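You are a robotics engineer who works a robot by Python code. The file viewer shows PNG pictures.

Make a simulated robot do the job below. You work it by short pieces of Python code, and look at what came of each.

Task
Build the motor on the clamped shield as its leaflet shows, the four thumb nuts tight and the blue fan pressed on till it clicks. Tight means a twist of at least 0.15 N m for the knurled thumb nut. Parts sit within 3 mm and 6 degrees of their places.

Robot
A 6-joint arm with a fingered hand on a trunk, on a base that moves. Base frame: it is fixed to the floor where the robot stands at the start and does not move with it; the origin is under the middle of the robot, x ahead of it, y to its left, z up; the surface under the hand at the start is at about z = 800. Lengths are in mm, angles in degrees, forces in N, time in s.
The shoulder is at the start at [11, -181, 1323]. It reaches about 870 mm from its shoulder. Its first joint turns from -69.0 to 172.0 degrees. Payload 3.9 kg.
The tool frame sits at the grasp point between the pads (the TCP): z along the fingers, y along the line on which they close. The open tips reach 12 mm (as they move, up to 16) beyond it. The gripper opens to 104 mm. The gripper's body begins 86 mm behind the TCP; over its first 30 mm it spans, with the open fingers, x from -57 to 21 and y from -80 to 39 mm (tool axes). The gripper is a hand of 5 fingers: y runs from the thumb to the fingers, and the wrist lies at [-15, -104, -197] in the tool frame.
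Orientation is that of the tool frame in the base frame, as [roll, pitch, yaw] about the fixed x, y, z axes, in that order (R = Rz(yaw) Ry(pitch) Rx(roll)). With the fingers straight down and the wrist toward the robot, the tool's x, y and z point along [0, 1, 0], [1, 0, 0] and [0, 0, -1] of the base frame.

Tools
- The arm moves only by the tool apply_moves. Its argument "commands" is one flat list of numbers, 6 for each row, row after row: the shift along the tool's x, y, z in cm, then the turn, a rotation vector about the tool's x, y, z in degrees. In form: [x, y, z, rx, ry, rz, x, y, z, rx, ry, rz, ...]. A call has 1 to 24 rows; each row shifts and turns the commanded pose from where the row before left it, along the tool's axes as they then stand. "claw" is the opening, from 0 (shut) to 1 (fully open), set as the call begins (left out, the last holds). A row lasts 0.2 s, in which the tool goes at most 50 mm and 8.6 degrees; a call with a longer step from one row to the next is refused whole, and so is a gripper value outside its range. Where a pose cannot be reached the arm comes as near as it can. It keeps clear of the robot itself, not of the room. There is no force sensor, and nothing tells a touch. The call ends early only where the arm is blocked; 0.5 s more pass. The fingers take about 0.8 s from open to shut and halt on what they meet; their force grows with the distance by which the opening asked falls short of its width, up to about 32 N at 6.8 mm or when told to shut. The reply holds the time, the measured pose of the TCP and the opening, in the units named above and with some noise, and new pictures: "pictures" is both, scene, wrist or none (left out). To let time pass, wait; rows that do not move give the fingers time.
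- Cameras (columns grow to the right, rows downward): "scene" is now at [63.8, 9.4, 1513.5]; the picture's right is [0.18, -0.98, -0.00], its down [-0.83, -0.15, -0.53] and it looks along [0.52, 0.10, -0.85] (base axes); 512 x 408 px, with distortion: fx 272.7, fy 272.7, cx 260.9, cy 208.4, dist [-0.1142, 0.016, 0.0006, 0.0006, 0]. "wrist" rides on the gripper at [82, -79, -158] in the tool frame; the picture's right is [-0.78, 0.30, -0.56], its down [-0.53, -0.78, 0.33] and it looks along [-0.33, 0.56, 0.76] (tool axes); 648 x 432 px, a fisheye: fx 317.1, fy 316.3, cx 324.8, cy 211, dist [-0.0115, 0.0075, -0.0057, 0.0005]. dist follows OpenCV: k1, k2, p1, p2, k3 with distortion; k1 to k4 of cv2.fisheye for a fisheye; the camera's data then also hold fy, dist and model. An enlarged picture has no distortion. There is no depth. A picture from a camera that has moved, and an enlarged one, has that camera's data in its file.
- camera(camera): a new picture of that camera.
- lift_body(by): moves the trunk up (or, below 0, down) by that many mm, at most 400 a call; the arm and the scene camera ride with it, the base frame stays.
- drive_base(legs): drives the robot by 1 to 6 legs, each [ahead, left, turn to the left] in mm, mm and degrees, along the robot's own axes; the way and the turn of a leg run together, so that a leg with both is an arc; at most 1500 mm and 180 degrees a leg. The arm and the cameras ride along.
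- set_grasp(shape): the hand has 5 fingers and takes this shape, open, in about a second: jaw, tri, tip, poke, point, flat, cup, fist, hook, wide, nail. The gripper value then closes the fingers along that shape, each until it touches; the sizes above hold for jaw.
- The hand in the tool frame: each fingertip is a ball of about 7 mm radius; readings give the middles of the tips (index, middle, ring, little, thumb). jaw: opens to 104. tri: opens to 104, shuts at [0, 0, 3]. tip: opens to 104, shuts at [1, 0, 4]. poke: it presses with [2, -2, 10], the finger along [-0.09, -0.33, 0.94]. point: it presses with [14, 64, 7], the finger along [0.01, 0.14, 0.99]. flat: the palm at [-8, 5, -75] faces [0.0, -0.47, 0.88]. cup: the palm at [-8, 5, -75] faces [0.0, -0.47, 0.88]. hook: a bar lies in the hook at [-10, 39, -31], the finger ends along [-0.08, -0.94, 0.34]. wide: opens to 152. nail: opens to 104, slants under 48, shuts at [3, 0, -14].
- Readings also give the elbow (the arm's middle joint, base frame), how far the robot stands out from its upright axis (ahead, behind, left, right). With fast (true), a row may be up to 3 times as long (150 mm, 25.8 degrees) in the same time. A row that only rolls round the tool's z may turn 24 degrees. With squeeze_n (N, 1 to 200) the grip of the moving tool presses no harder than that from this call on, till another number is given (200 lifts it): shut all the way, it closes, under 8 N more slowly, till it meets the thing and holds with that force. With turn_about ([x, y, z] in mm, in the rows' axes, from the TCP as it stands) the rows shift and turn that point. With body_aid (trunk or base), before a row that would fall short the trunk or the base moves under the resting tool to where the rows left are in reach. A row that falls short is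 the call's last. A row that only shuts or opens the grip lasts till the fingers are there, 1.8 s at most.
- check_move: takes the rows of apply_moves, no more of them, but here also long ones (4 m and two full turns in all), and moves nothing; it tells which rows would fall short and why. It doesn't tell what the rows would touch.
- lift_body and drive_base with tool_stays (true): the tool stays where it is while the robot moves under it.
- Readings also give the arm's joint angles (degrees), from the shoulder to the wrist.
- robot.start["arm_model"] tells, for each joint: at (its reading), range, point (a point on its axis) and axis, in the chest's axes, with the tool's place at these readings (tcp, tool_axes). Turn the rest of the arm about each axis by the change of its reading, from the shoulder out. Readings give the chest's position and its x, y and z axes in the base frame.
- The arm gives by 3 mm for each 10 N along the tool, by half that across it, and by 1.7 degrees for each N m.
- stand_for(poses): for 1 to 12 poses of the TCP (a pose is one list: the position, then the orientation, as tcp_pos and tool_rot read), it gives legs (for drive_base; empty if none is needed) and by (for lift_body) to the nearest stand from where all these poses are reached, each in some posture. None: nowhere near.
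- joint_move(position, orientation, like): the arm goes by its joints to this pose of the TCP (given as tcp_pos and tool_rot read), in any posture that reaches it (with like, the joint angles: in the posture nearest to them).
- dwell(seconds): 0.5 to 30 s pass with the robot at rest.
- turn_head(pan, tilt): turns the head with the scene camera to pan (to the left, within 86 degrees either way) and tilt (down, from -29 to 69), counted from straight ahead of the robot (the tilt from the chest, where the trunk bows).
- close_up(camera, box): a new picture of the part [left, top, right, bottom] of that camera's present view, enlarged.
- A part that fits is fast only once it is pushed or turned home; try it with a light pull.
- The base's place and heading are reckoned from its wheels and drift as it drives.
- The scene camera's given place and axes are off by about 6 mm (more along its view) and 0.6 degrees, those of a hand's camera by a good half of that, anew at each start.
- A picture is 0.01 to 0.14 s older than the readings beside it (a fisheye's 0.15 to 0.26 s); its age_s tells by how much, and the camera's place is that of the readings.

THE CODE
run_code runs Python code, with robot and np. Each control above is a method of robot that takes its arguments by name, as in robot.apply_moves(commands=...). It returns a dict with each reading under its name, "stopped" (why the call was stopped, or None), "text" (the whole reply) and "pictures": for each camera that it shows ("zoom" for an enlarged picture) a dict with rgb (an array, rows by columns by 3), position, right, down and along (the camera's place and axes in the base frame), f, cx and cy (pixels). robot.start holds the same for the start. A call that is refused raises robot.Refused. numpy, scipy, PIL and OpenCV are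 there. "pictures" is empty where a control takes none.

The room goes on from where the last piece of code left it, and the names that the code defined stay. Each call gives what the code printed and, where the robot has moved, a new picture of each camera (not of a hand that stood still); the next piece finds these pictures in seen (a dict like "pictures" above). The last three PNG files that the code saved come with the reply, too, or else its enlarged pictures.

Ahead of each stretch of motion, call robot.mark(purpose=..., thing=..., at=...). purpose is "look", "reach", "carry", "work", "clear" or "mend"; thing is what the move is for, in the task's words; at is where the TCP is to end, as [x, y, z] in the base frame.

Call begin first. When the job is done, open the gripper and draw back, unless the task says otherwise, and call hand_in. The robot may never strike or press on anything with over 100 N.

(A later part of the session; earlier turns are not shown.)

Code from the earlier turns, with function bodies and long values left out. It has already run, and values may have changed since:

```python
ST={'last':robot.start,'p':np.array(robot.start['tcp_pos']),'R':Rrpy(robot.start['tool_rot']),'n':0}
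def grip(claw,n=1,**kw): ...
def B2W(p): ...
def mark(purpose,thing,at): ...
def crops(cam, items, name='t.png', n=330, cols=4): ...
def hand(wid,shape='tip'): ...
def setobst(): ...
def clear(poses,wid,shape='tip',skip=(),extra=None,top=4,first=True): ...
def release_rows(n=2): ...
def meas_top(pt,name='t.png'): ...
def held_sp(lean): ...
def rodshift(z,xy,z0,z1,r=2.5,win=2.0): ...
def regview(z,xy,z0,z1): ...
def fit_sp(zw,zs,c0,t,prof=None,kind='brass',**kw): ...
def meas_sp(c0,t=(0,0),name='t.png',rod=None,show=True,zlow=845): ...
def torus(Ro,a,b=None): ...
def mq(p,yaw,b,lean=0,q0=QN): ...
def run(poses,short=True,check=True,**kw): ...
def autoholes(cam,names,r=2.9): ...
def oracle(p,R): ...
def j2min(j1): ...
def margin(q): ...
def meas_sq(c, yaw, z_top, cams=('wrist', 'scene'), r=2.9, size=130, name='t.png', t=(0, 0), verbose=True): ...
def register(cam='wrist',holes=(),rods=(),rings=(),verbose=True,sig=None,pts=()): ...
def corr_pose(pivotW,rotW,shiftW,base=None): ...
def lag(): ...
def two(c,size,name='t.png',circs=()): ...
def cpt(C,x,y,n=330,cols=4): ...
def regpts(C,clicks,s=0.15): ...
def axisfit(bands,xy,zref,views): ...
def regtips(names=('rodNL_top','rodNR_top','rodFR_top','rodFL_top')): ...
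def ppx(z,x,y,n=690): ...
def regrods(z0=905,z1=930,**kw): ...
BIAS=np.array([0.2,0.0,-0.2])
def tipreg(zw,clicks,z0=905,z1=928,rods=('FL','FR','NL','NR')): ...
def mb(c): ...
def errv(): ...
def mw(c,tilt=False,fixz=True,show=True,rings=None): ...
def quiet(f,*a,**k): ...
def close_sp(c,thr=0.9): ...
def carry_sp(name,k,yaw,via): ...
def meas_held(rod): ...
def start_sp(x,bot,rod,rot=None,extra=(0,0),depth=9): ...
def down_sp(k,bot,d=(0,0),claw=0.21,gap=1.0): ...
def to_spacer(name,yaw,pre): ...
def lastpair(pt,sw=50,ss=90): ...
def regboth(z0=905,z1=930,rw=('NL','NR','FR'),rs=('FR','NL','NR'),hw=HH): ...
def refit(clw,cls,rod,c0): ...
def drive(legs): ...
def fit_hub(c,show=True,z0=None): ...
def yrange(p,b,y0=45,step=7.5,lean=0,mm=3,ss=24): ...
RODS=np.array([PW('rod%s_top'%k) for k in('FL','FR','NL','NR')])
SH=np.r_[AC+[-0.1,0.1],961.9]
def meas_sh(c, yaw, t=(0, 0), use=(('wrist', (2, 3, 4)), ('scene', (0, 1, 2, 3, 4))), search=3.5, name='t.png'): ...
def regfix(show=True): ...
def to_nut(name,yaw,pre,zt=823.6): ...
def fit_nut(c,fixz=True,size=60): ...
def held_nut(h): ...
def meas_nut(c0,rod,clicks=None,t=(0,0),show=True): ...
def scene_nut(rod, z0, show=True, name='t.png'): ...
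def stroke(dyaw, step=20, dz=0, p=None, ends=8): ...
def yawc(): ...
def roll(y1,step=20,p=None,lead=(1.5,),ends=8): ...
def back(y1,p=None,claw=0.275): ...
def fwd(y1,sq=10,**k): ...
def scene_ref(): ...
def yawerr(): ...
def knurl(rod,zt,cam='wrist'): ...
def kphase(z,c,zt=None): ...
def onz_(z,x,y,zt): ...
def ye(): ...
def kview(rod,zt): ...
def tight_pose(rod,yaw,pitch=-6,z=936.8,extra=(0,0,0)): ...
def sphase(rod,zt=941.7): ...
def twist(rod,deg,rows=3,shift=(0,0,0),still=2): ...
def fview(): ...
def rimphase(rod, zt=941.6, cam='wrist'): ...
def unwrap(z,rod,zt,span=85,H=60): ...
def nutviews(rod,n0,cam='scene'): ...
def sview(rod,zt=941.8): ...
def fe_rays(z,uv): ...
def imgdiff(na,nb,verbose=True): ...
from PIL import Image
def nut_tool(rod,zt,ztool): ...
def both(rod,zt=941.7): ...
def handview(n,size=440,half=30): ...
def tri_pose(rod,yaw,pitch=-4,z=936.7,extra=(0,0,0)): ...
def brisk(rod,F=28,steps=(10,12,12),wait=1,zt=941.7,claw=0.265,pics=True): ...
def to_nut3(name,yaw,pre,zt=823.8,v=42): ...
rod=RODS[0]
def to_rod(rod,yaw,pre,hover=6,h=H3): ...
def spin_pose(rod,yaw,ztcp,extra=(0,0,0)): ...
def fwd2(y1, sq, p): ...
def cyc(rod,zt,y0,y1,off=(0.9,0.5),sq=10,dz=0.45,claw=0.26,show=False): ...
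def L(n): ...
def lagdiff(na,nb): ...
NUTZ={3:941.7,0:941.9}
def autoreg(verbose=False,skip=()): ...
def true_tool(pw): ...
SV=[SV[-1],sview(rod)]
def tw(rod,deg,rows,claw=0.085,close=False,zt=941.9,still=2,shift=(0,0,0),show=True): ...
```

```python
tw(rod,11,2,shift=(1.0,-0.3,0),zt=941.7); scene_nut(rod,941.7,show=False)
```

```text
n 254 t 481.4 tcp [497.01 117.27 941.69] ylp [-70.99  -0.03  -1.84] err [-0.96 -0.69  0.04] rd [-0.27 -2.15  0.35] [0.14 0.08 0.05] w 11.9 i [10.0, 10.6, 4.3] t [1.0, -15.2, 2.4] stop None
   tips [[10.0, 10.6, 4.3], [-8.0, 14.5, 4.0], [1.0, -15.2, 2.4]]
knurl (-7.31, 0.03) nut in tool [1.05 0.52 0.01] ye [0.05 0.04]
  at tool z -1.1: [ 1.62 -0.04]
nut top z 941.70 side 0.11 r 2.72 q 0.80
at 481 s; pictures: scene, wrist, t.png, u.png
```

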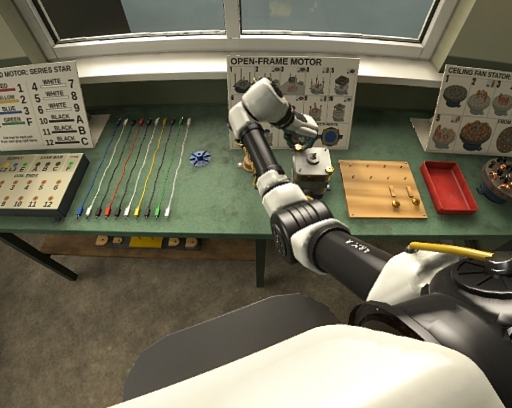

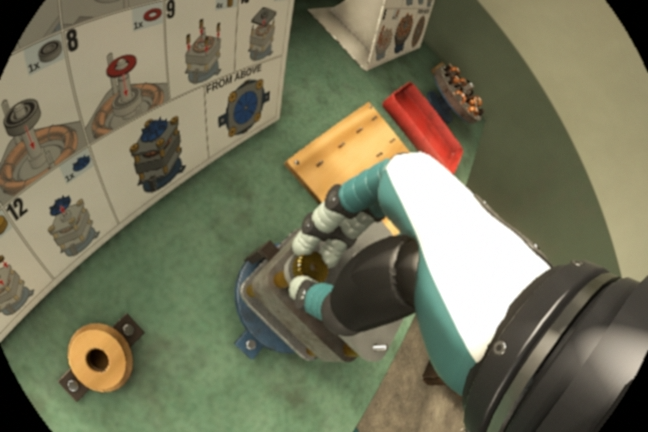

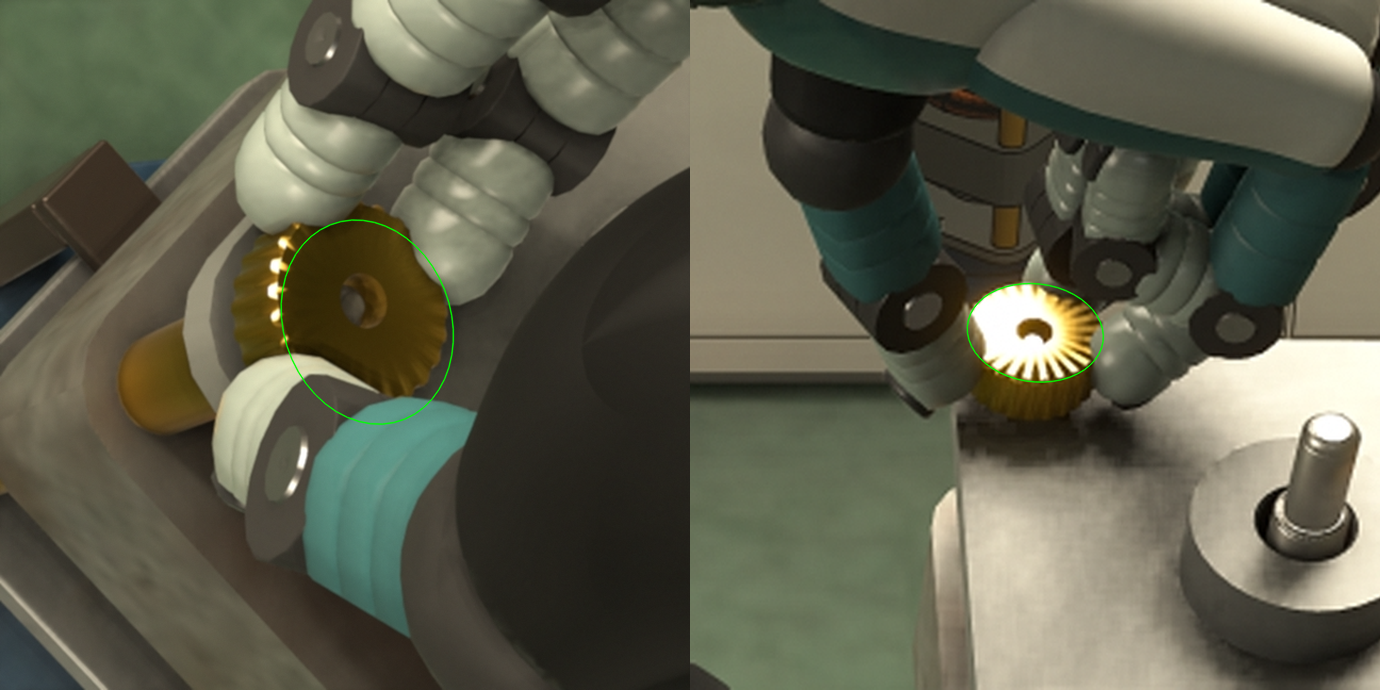

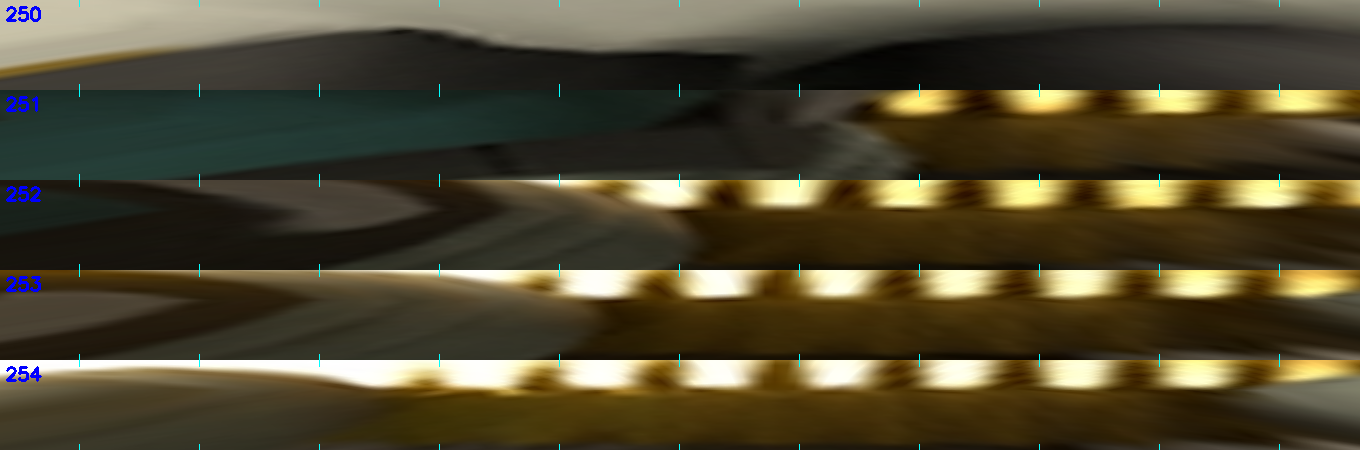

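```python
tw(rod,8,2,zt=941.7); scene_nut(rod,941.7,show=False)
```

```text
n 255 t 482.8 tcp [498.2  117.74 942.02] ylp [-79.     0.23  -1.85] err [0.27 0.03 0.37] rd [ 0.76 -0.61 -0.35] [ 0.19 -0.2   0.04] w 11.9 i [8.5, 11.1, 3.8] t [3.2, -14.0, 2.8] stop None
   tips [[8.5, 11.1, 3.8], [-7.7, 14.3, 3.7], [3.2, -14.0, 2.8]]
knurl (1.99, 0.024) nut in tool [-0.13  2.06  0.39] ye [0.04 0.04]
  at tool z -1.1: [0.64 1.3 ]
nut top z 941.71 side 0.07 r 2.73 q 0.79
at 483 s; pictures: scene, wrist, t.png, u.png
```

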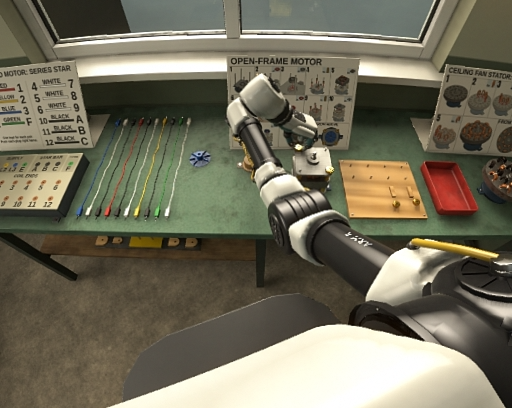

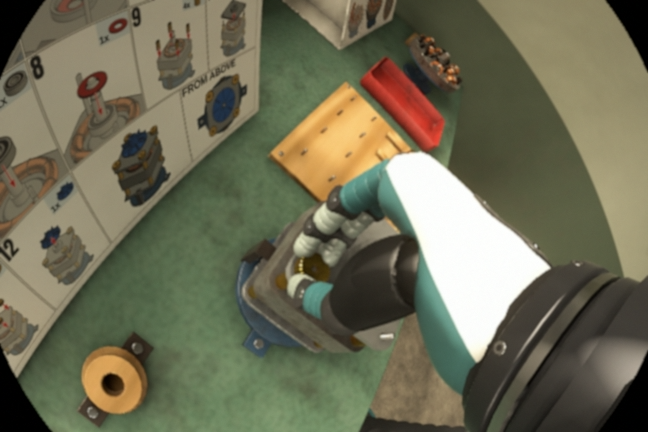

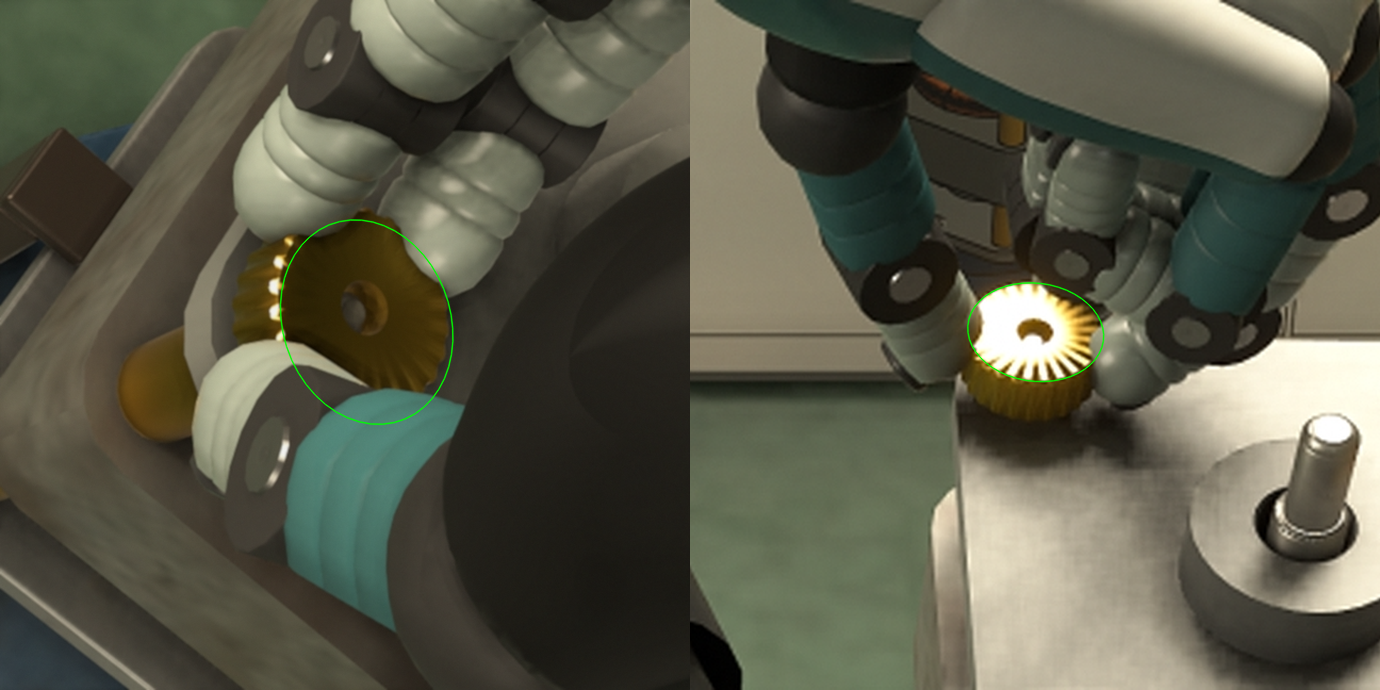

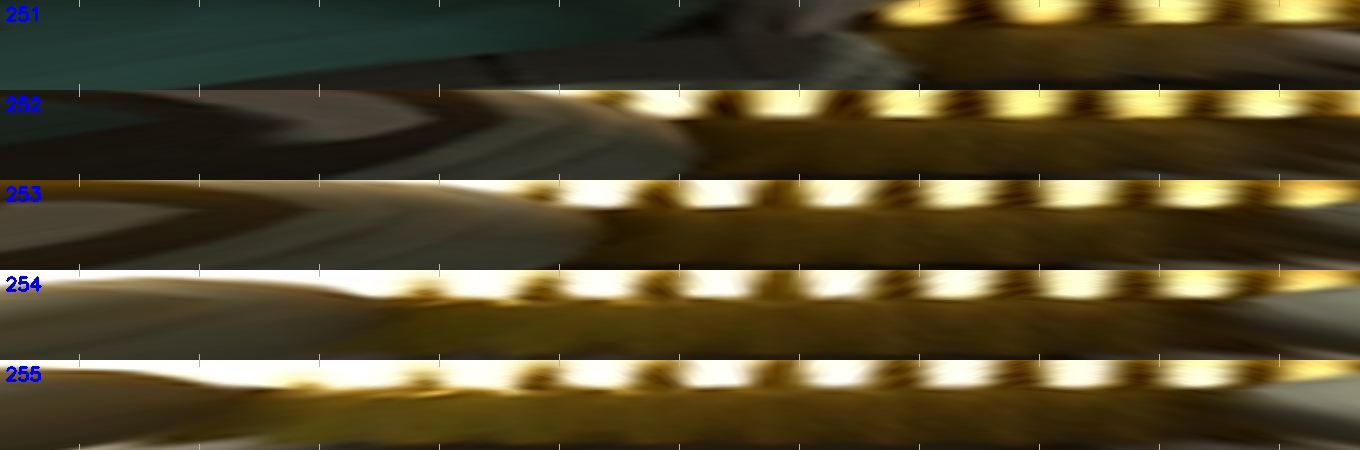

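```python
nh=ST['n']; grip(0.26,n=2); imgdiff(nh,ST['n']); print(ye())
# swing back: two small rows to level the hand, then rolls
pA,RA=tri_pose(rod,-76,pitch=0,z=937.8,extra=(0.8,0.6,0))
run([(pA,RA)],claw=0.26)
pB,RB=tri_pose(rod,102,pitch=0,z=937.8,extra=(2.2,0.5,0)); print(pB-pA)
back(102,p=pB,claw=0.26); grip(0.26,n=1)
C=crops('wrist',[(RODS[1],7),(RODS[2],7),(SH,9),(np.r_[RODS[3][:2],941.7],9),(np.r_[RODS[0][:2],941.7],9)],'c.png')
SV=[SV[-1],sview(rod)]; Image.fromarray(np.vstack([unwrap(s,rod,941.7) for s in SV])).save('u.png')
```

```text
n 256 t 484.9 tcp [496.72 118.39 940.22] ylp [-79.28   0.08  -1.84] err [-1.22  0.68 -1.42] rd [-2.14 -0.31 -1.05] [ 0.17 -0.05 -0.24] w 28.2 i [9.2, 20.6, 4.3] t [0.5, -22.2, 2.7] stop None
255 256 n 553 held minus free: shift [ 2.61 -0.03  0.35] rot [-0.01  0.2  -0.28] sd [0.01 0.  ] med res 0.047
(np.float64(-0.23727624732933478), np.float64(-0.15656513537415134))
n 257 t 485.6 tcp [493.58 117.7  940.21] ylp [-76.28   0.08   0.02] err [-1.87 -0.11 -0.99] rd [-1.26 -1.1   0.8 ] [ 0.04 -0.08 -0.24] w 28.2 i [9.2, 20.6, 4.3] t [0.5, -22.2, 2.7] stop None
[ 2.88 -1.2   0.  ]
n 258 t 488.4 tcp [496.32 116.93 939.62] ylp [102.06  -0.04  -0.3 ] err [-2.02  0.32 -1.58] rd [-0.64  1.09 -2.4 ] [0.3  0.02 0.06] w 28.1 i [9.2, 20.6, 4.3] t [0.5, -22.2, 2.7] stop None
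n 259 t 488.7 tcp [496.07 116.31 939.69] ylp [101.95  -0.01  -0.23] err [-2.27 -0.3  -1.51] rd [ 0.16 -1.11 -1.  ] [ 0.23  0.04 -0.05] w 28.1 i [9.2, 20.6, 4.3] t [0.5, -22.2, 2.7] stop None
at 489 s; pictures: scene, wrist, c.png, u.png
```

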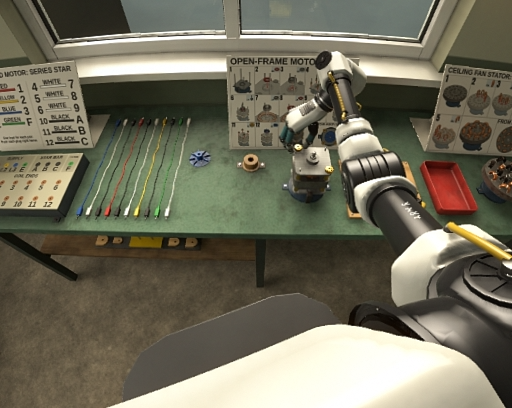

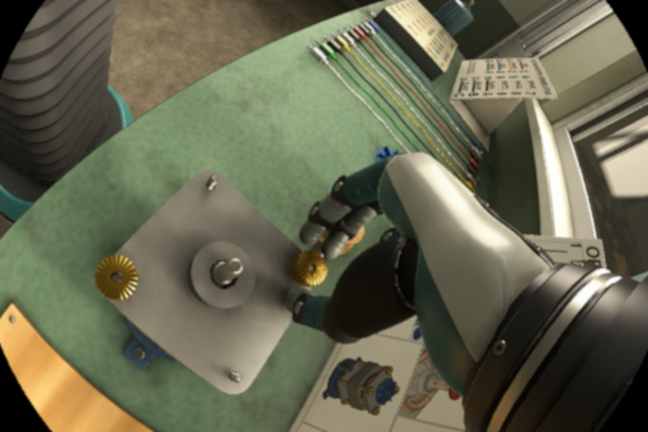

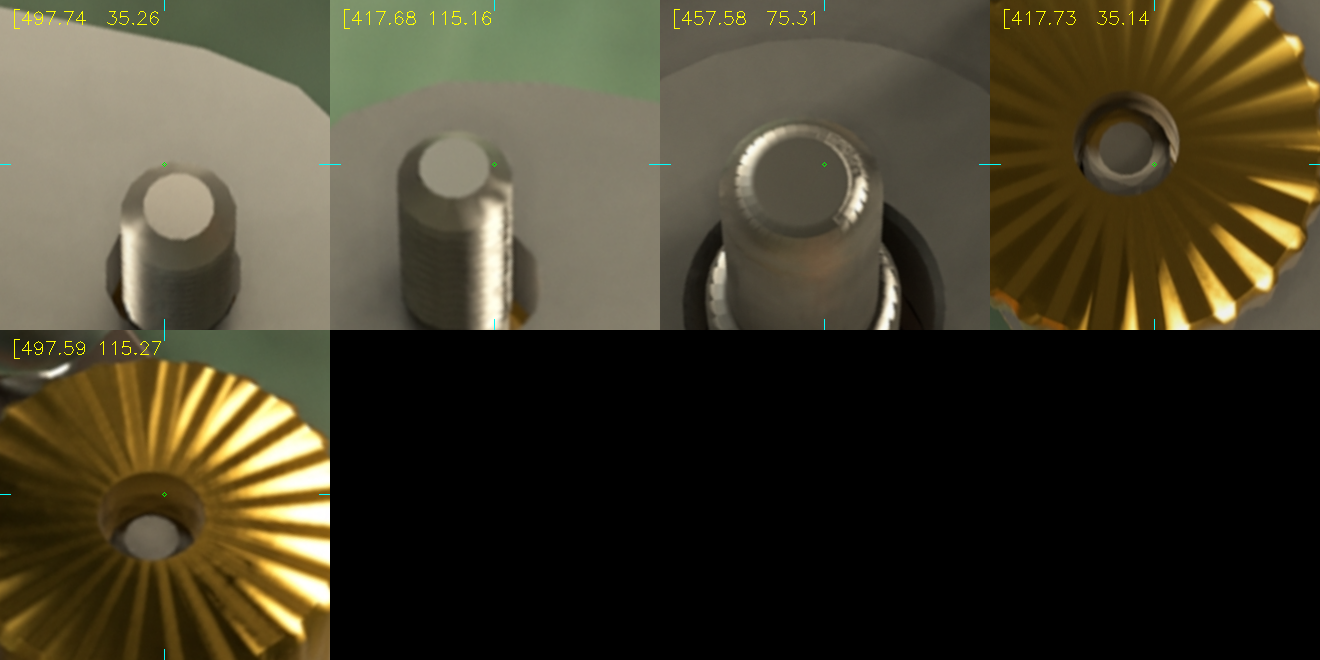

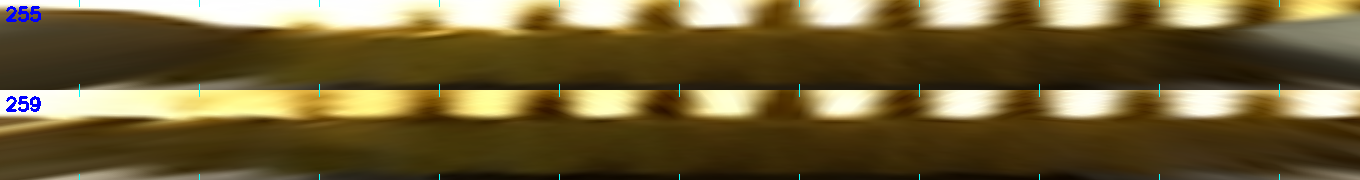

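```python
NUTZ[0]=941.7
d=register('wrist',pts=regpts(C,[(179,206),(454,165),(801,179),(1127,143),(151,516)]),sig=[1.5,1.5,1.5,.1,.1,.1])
print('tcp true',B2W(ST['pm']+d[:3]),'cmd',B2W(ST['p']+BIAS)); print(true_tool(np.r_[rod[:2],941.7]),true_tool(np.r_[rod[:2],937.5]))
```

```text
reg wrist [ 1.56  0.91 -0.42  0.03 -0.04  0.17] res [ 1.02 -0.61  0.22  0.38 -1.54  0.91 -0.43  0.11  0.39 -0.74]
tcp true [499.61 115.82 939.27] cmd [500.52 115.21 941.  ]
[ 2.09 -0.1  -2.43] [ 2.09 -0.12  1.77]
at 489 s; pictures: none, as the robot has not moved
```

```python
mark('work','knurled thumb nut',ST['p'])
p=ST['p']+ST['R']@np.array([0.9,-0.7,0])+[0,0,1.1]
run([(p,ST['R'])],claw=0.26); nfree=ST['n']
tw(rod,11,2,claw=0.06,close=True,zt=941.7)
```

```text
n 260 t 489.2 tcp [497.14 116.17 942.26] ylp [101.92  -0.08  -0.14] err [-0.46  0.43 -0.04] rd [-0.61  0.46 -0.4 ] [ 0.15 -0.05 -0.07] w 28.1 i [9.2, 20.6, 4.3] t [0.5, -22.2, 2.7] stop None
n 261 t 491.8 tcp [497.08 114.01 941.85] ylp [91.09 -0.06 -0.31] err [-0.4  -1.46 -0.45] rd [-0.09 -0.57 -0.6 ] [ 0.31 -0.05  0.1 ] w 10.9 i [9.9, 12.8, 3.3] t [0.6, -14.3, 2.8] stop None
   tips [[9.9, 12.8, 3.3], [-5.0, 14.9, 4.2], [0.6, -14.3, 2.8]]
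knurl (2.41, 0.154) nut in tool [-0.4   1.82  0.16] ye [0.1 0.1]
  at tool z -1.1: [0.26 1.18]
at 492 s; pictures: scene, wrist, t.png, u.png
```

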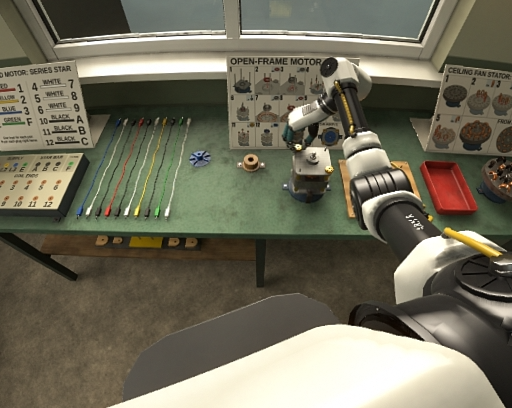

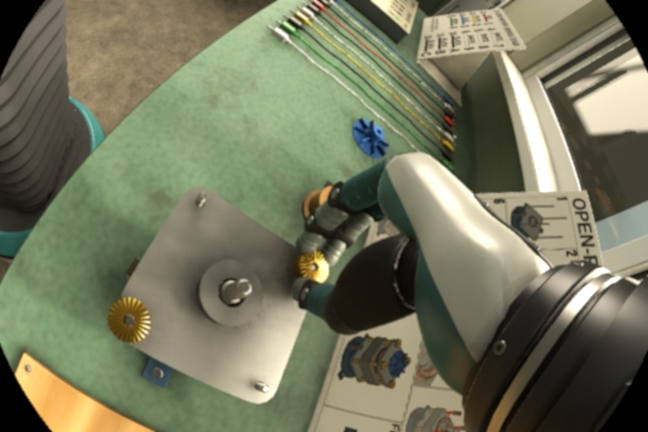

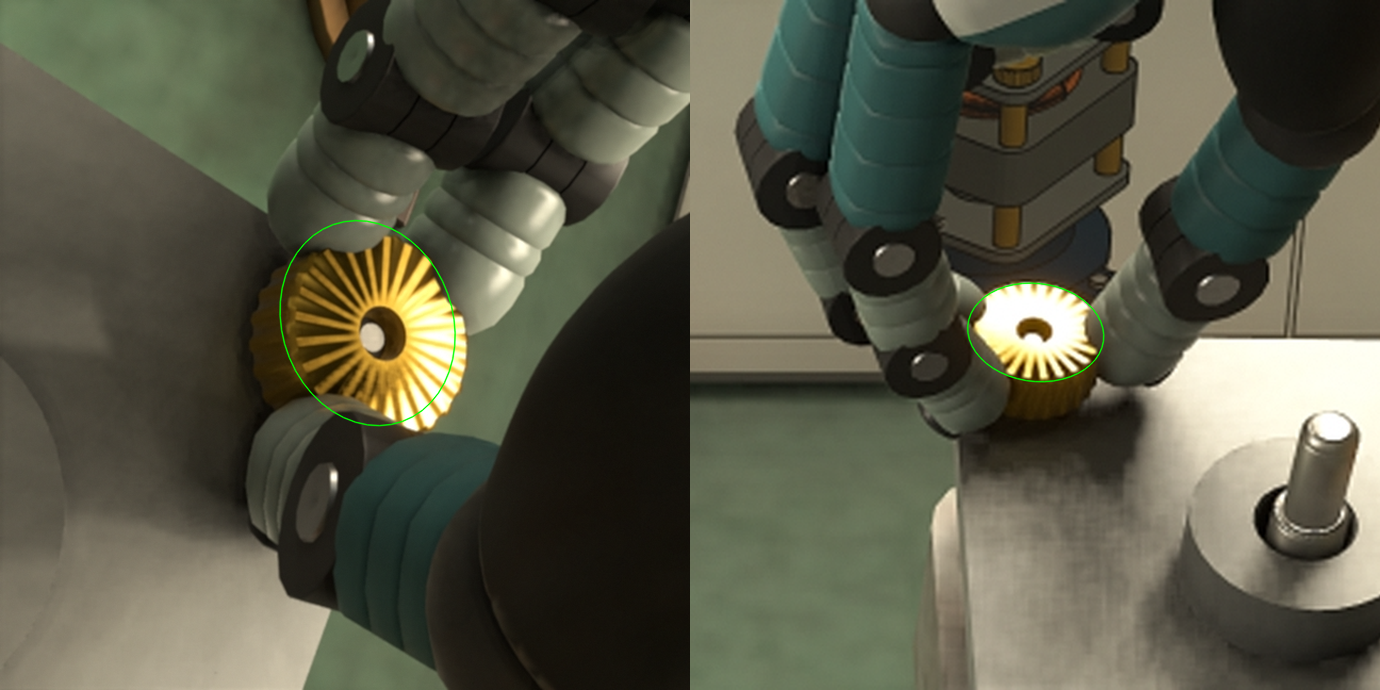

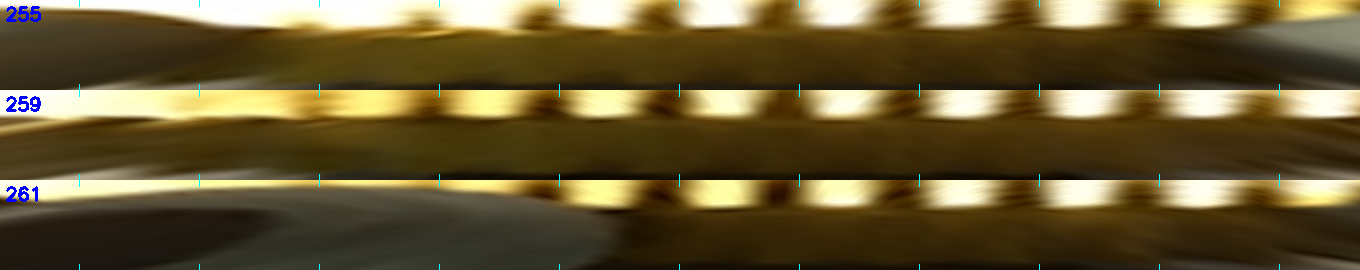

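```python
tw(rod,11,2,claw=0.06,zt=941.7)
```

```text
n 262 t 492.9 tcp [498.26 113.66 942.85] ylp [79.69 -0.18 -0.03] err [ 1.23 -1.54  0.55] rd [ 1.77 -2.3  -1.3 ] [-0.01 -0.19 -0.3 ] w 10.4 i [11.2, 14.9, 4.0] t [-0.2, -13.1, 1.6] stop None
   tips [[11.2, 14.9, 4.0], [-9.7, 10.4, 2.9], [-0.2, -13.1, 1.6]]
knurl (4.78, 0.165) nut in tool [2.71 3.63 1.14] ye [-0.3 -0.3]
  at tool z -1.1: [3.82 2.47]
at 493 s; pictures: scene, wrist, t.png, u.png
```

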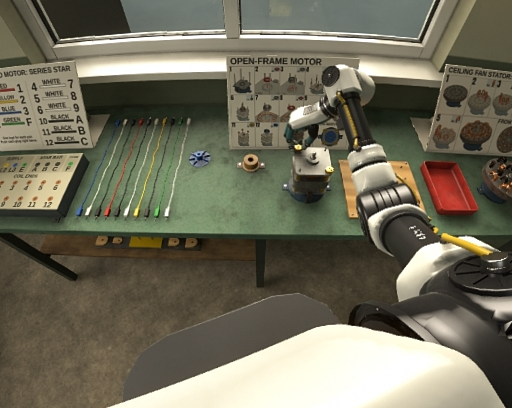

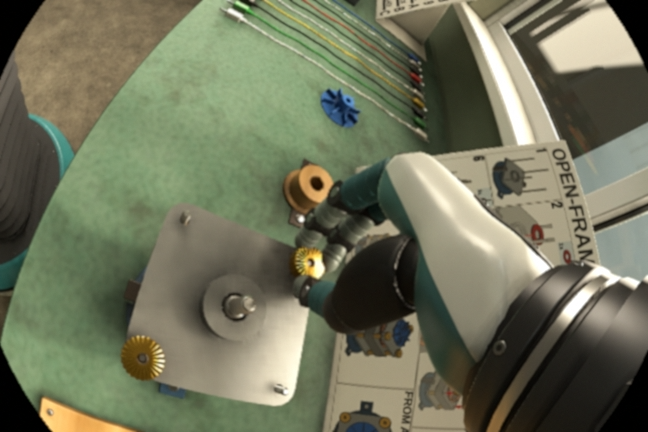

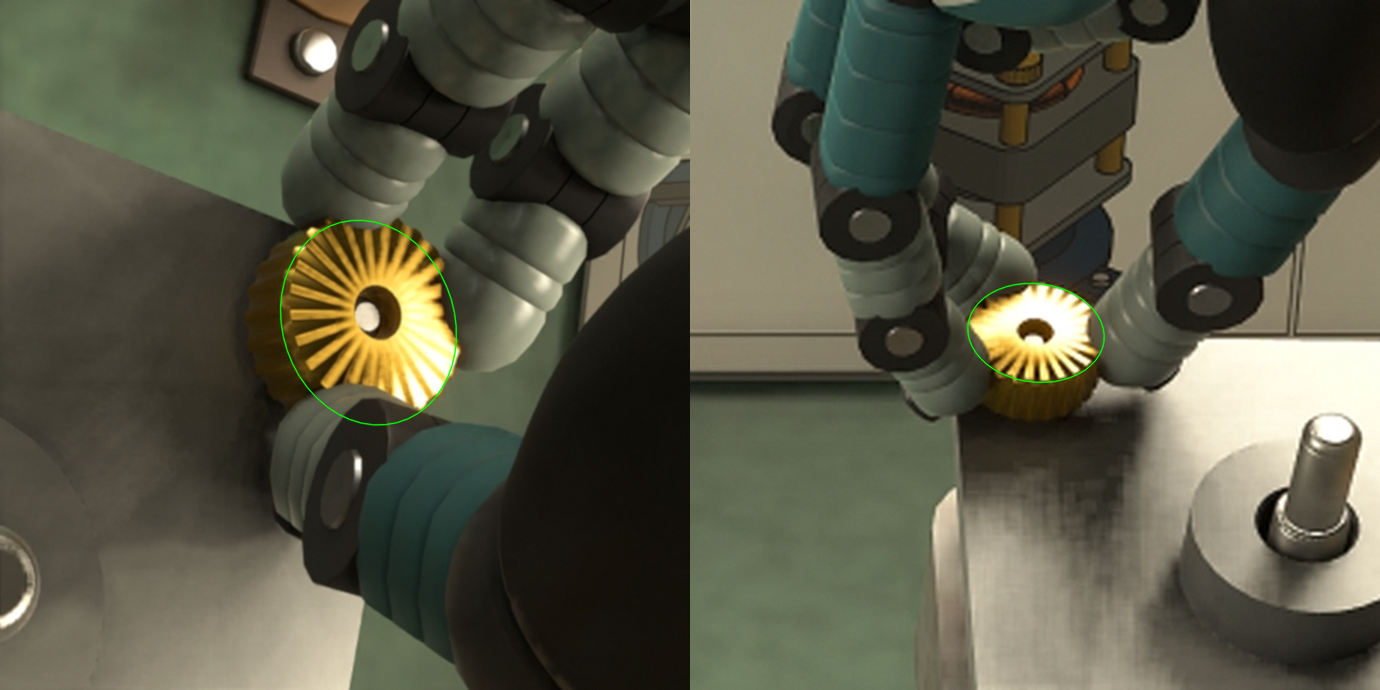

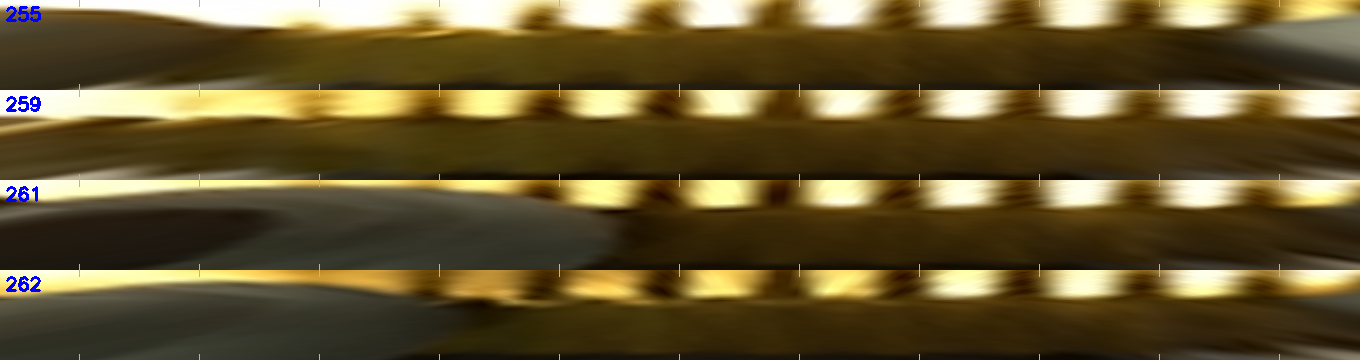

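```python
tw(rod,11,2,claw=0.06,zt=941.7)
```

```text
n 263 t 494.2 tcp [496.54 113.36 941.62] ylp [69.05 -0.1  -0.24] err [ 0.21 -1.34 -0.68] rd [ 0.67 -1.2  -1.2 ] [ 0.19 -0.18  0.06] w 11.2 i [8.2, 15.2, 3.9] t [-3.1, -13.1, 2.4] stop None
   tips [[8.2, 15.2, 3.9], [-10.3, 12.0, 3.5], [-3.1, -13.1, 2.4]]
knurl (4.13, 0.131) nut in tool [ 2.    2.67 -0.07] ye [0.06 0.1 ]
  at tool z -1.1: [2.52 2.14]
at 494 s; pictures: scene, wrist, t.png, u.png
```

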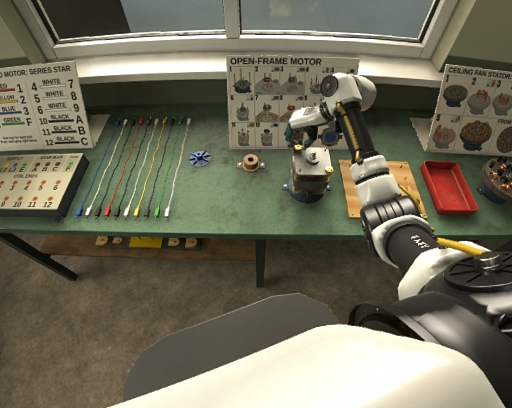

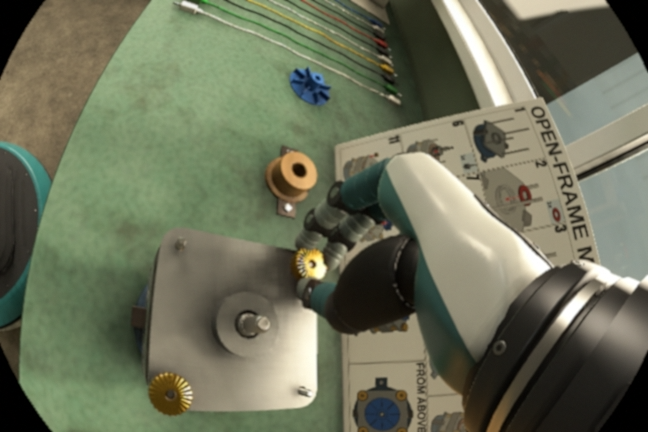

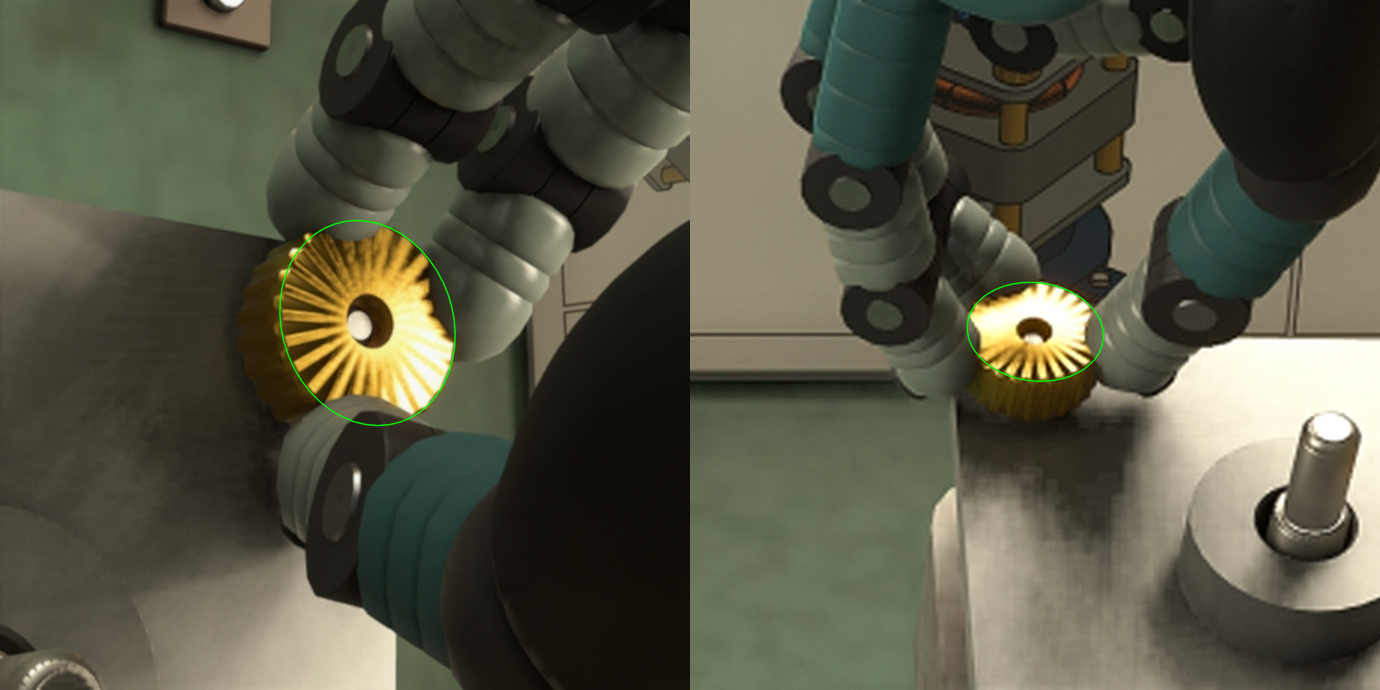

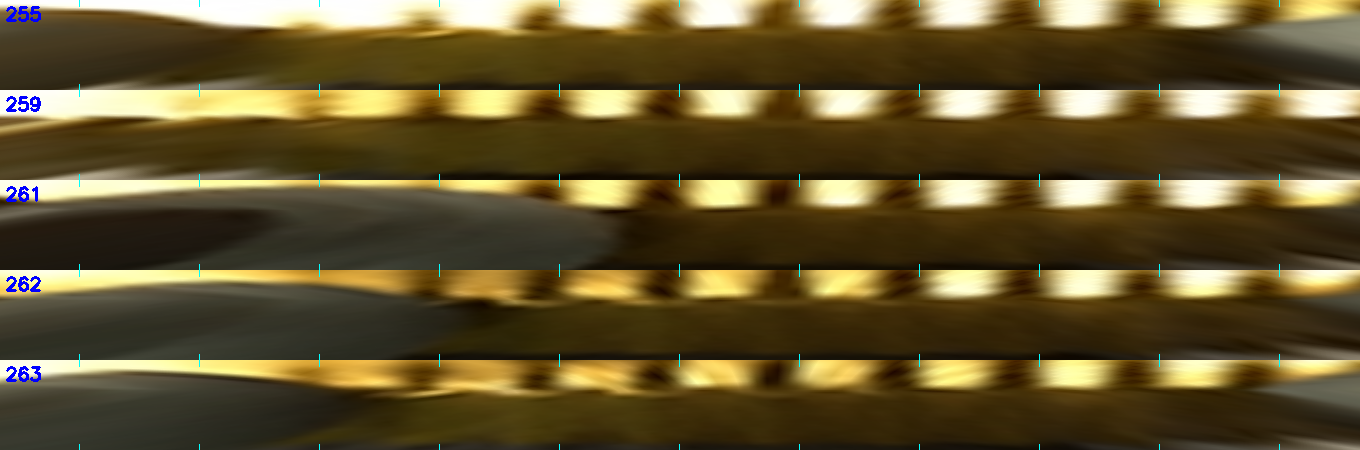

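```python
tw(rod,9,2,claw=0.06,zt=941.7)
```

```text
n 264 t 495.3 tcp [496.3  114.24 942.19] ylp [60.28 -0.15 -0.32] err [ 0.48 -0.32 -0.11] rd [ 1.09 -0.96 -1.1 ] [ 0.21 -0.29  0.28] w 11.2 i [7.1, 15.8, 3.9] t [-3.7, -12.3, 1.8] stop None
   tips [[7.1, 15.8, 3.9], [-10.3, 12.0, 3.5], [-3.7, -12.3, 1.8]]
knurl (2.94, 0.108) nut in tool [1.64 2.56 0.5 ] ye [0.28 0.4 ]
  at tool z -1.1: [2.45 1.73]
at 495 s; pictures: scene, wrist, t.png, u.png
```

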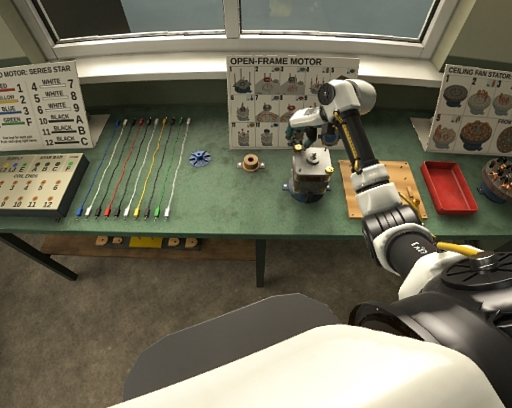

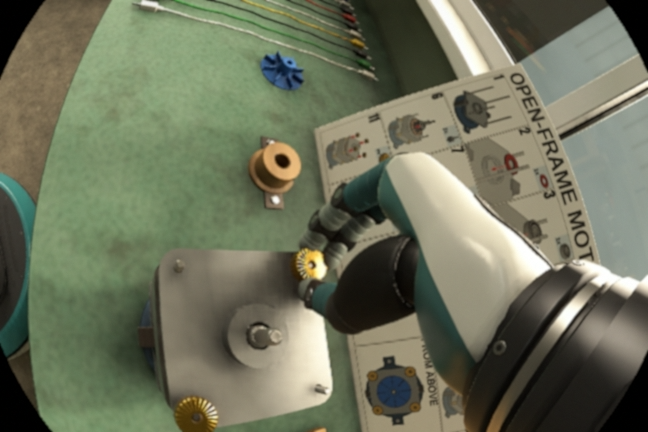

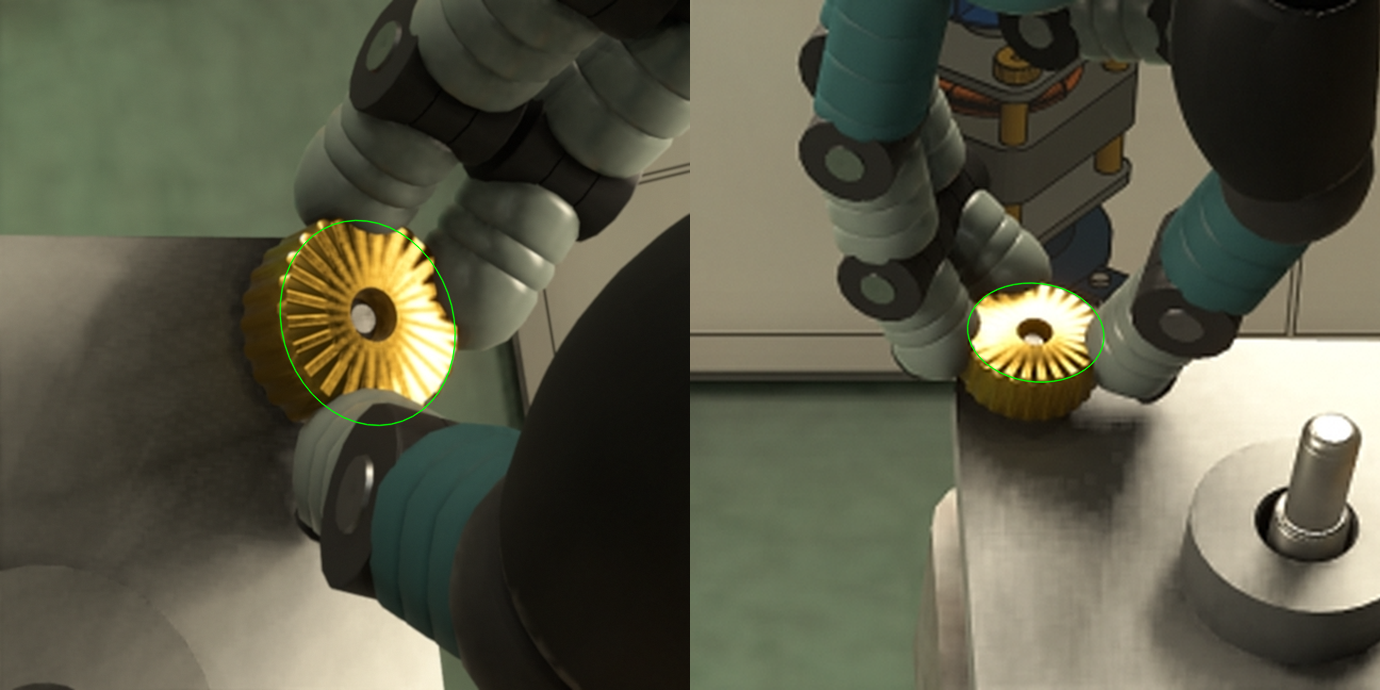

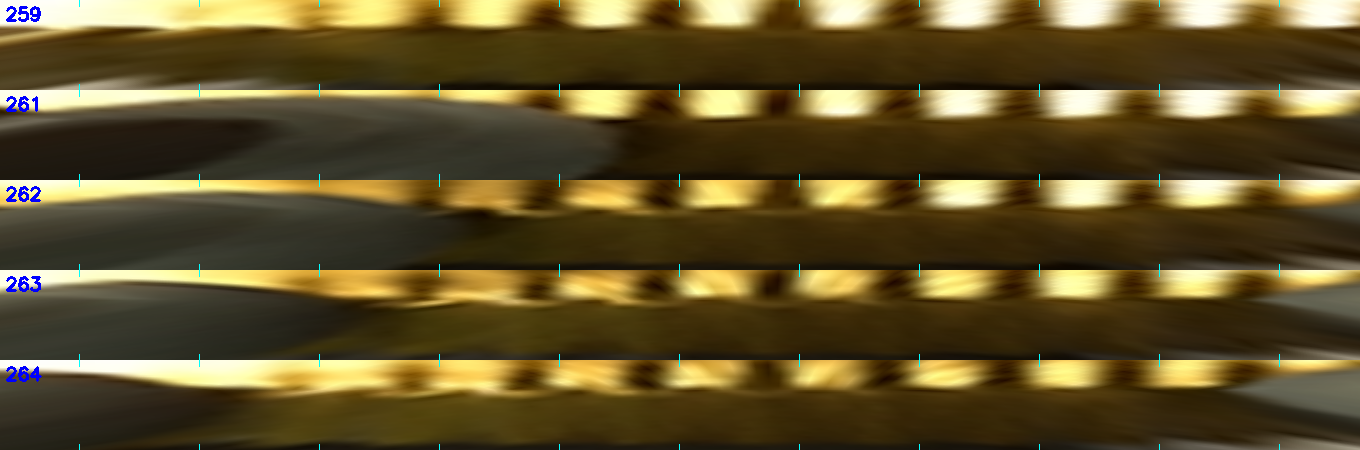

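```python
tw(rod,6,1,claw=0.06,zt=941.7)
```

```text
n 265 t 496.2 tcp [497.23 112.96 942.86] ylp [53.94 -0.37 -0.22] err [ 1.71 -1.51  0.56] rd [ 1.58 -1.37 -1.1 ] [-0.04 -0.42 -0.05] w 11.2 i [7.9, 15.0, 3.5] t [-3.7, -12.3, 1.8] stop None
   tips [[7.9, 15.0, 3.5], [-9.5, 11.4, 4.1], [-3.7, -12.3, 1.8]]
knurl (-1.87, 0.116) nut in tool [2.29 2.97 1.16] ye [-0.06 -0.2 ]
  at tool z -1.1: [3.43 1.8 ]
at 496 s; pictures: scene, wrist, t.png, u.png
```

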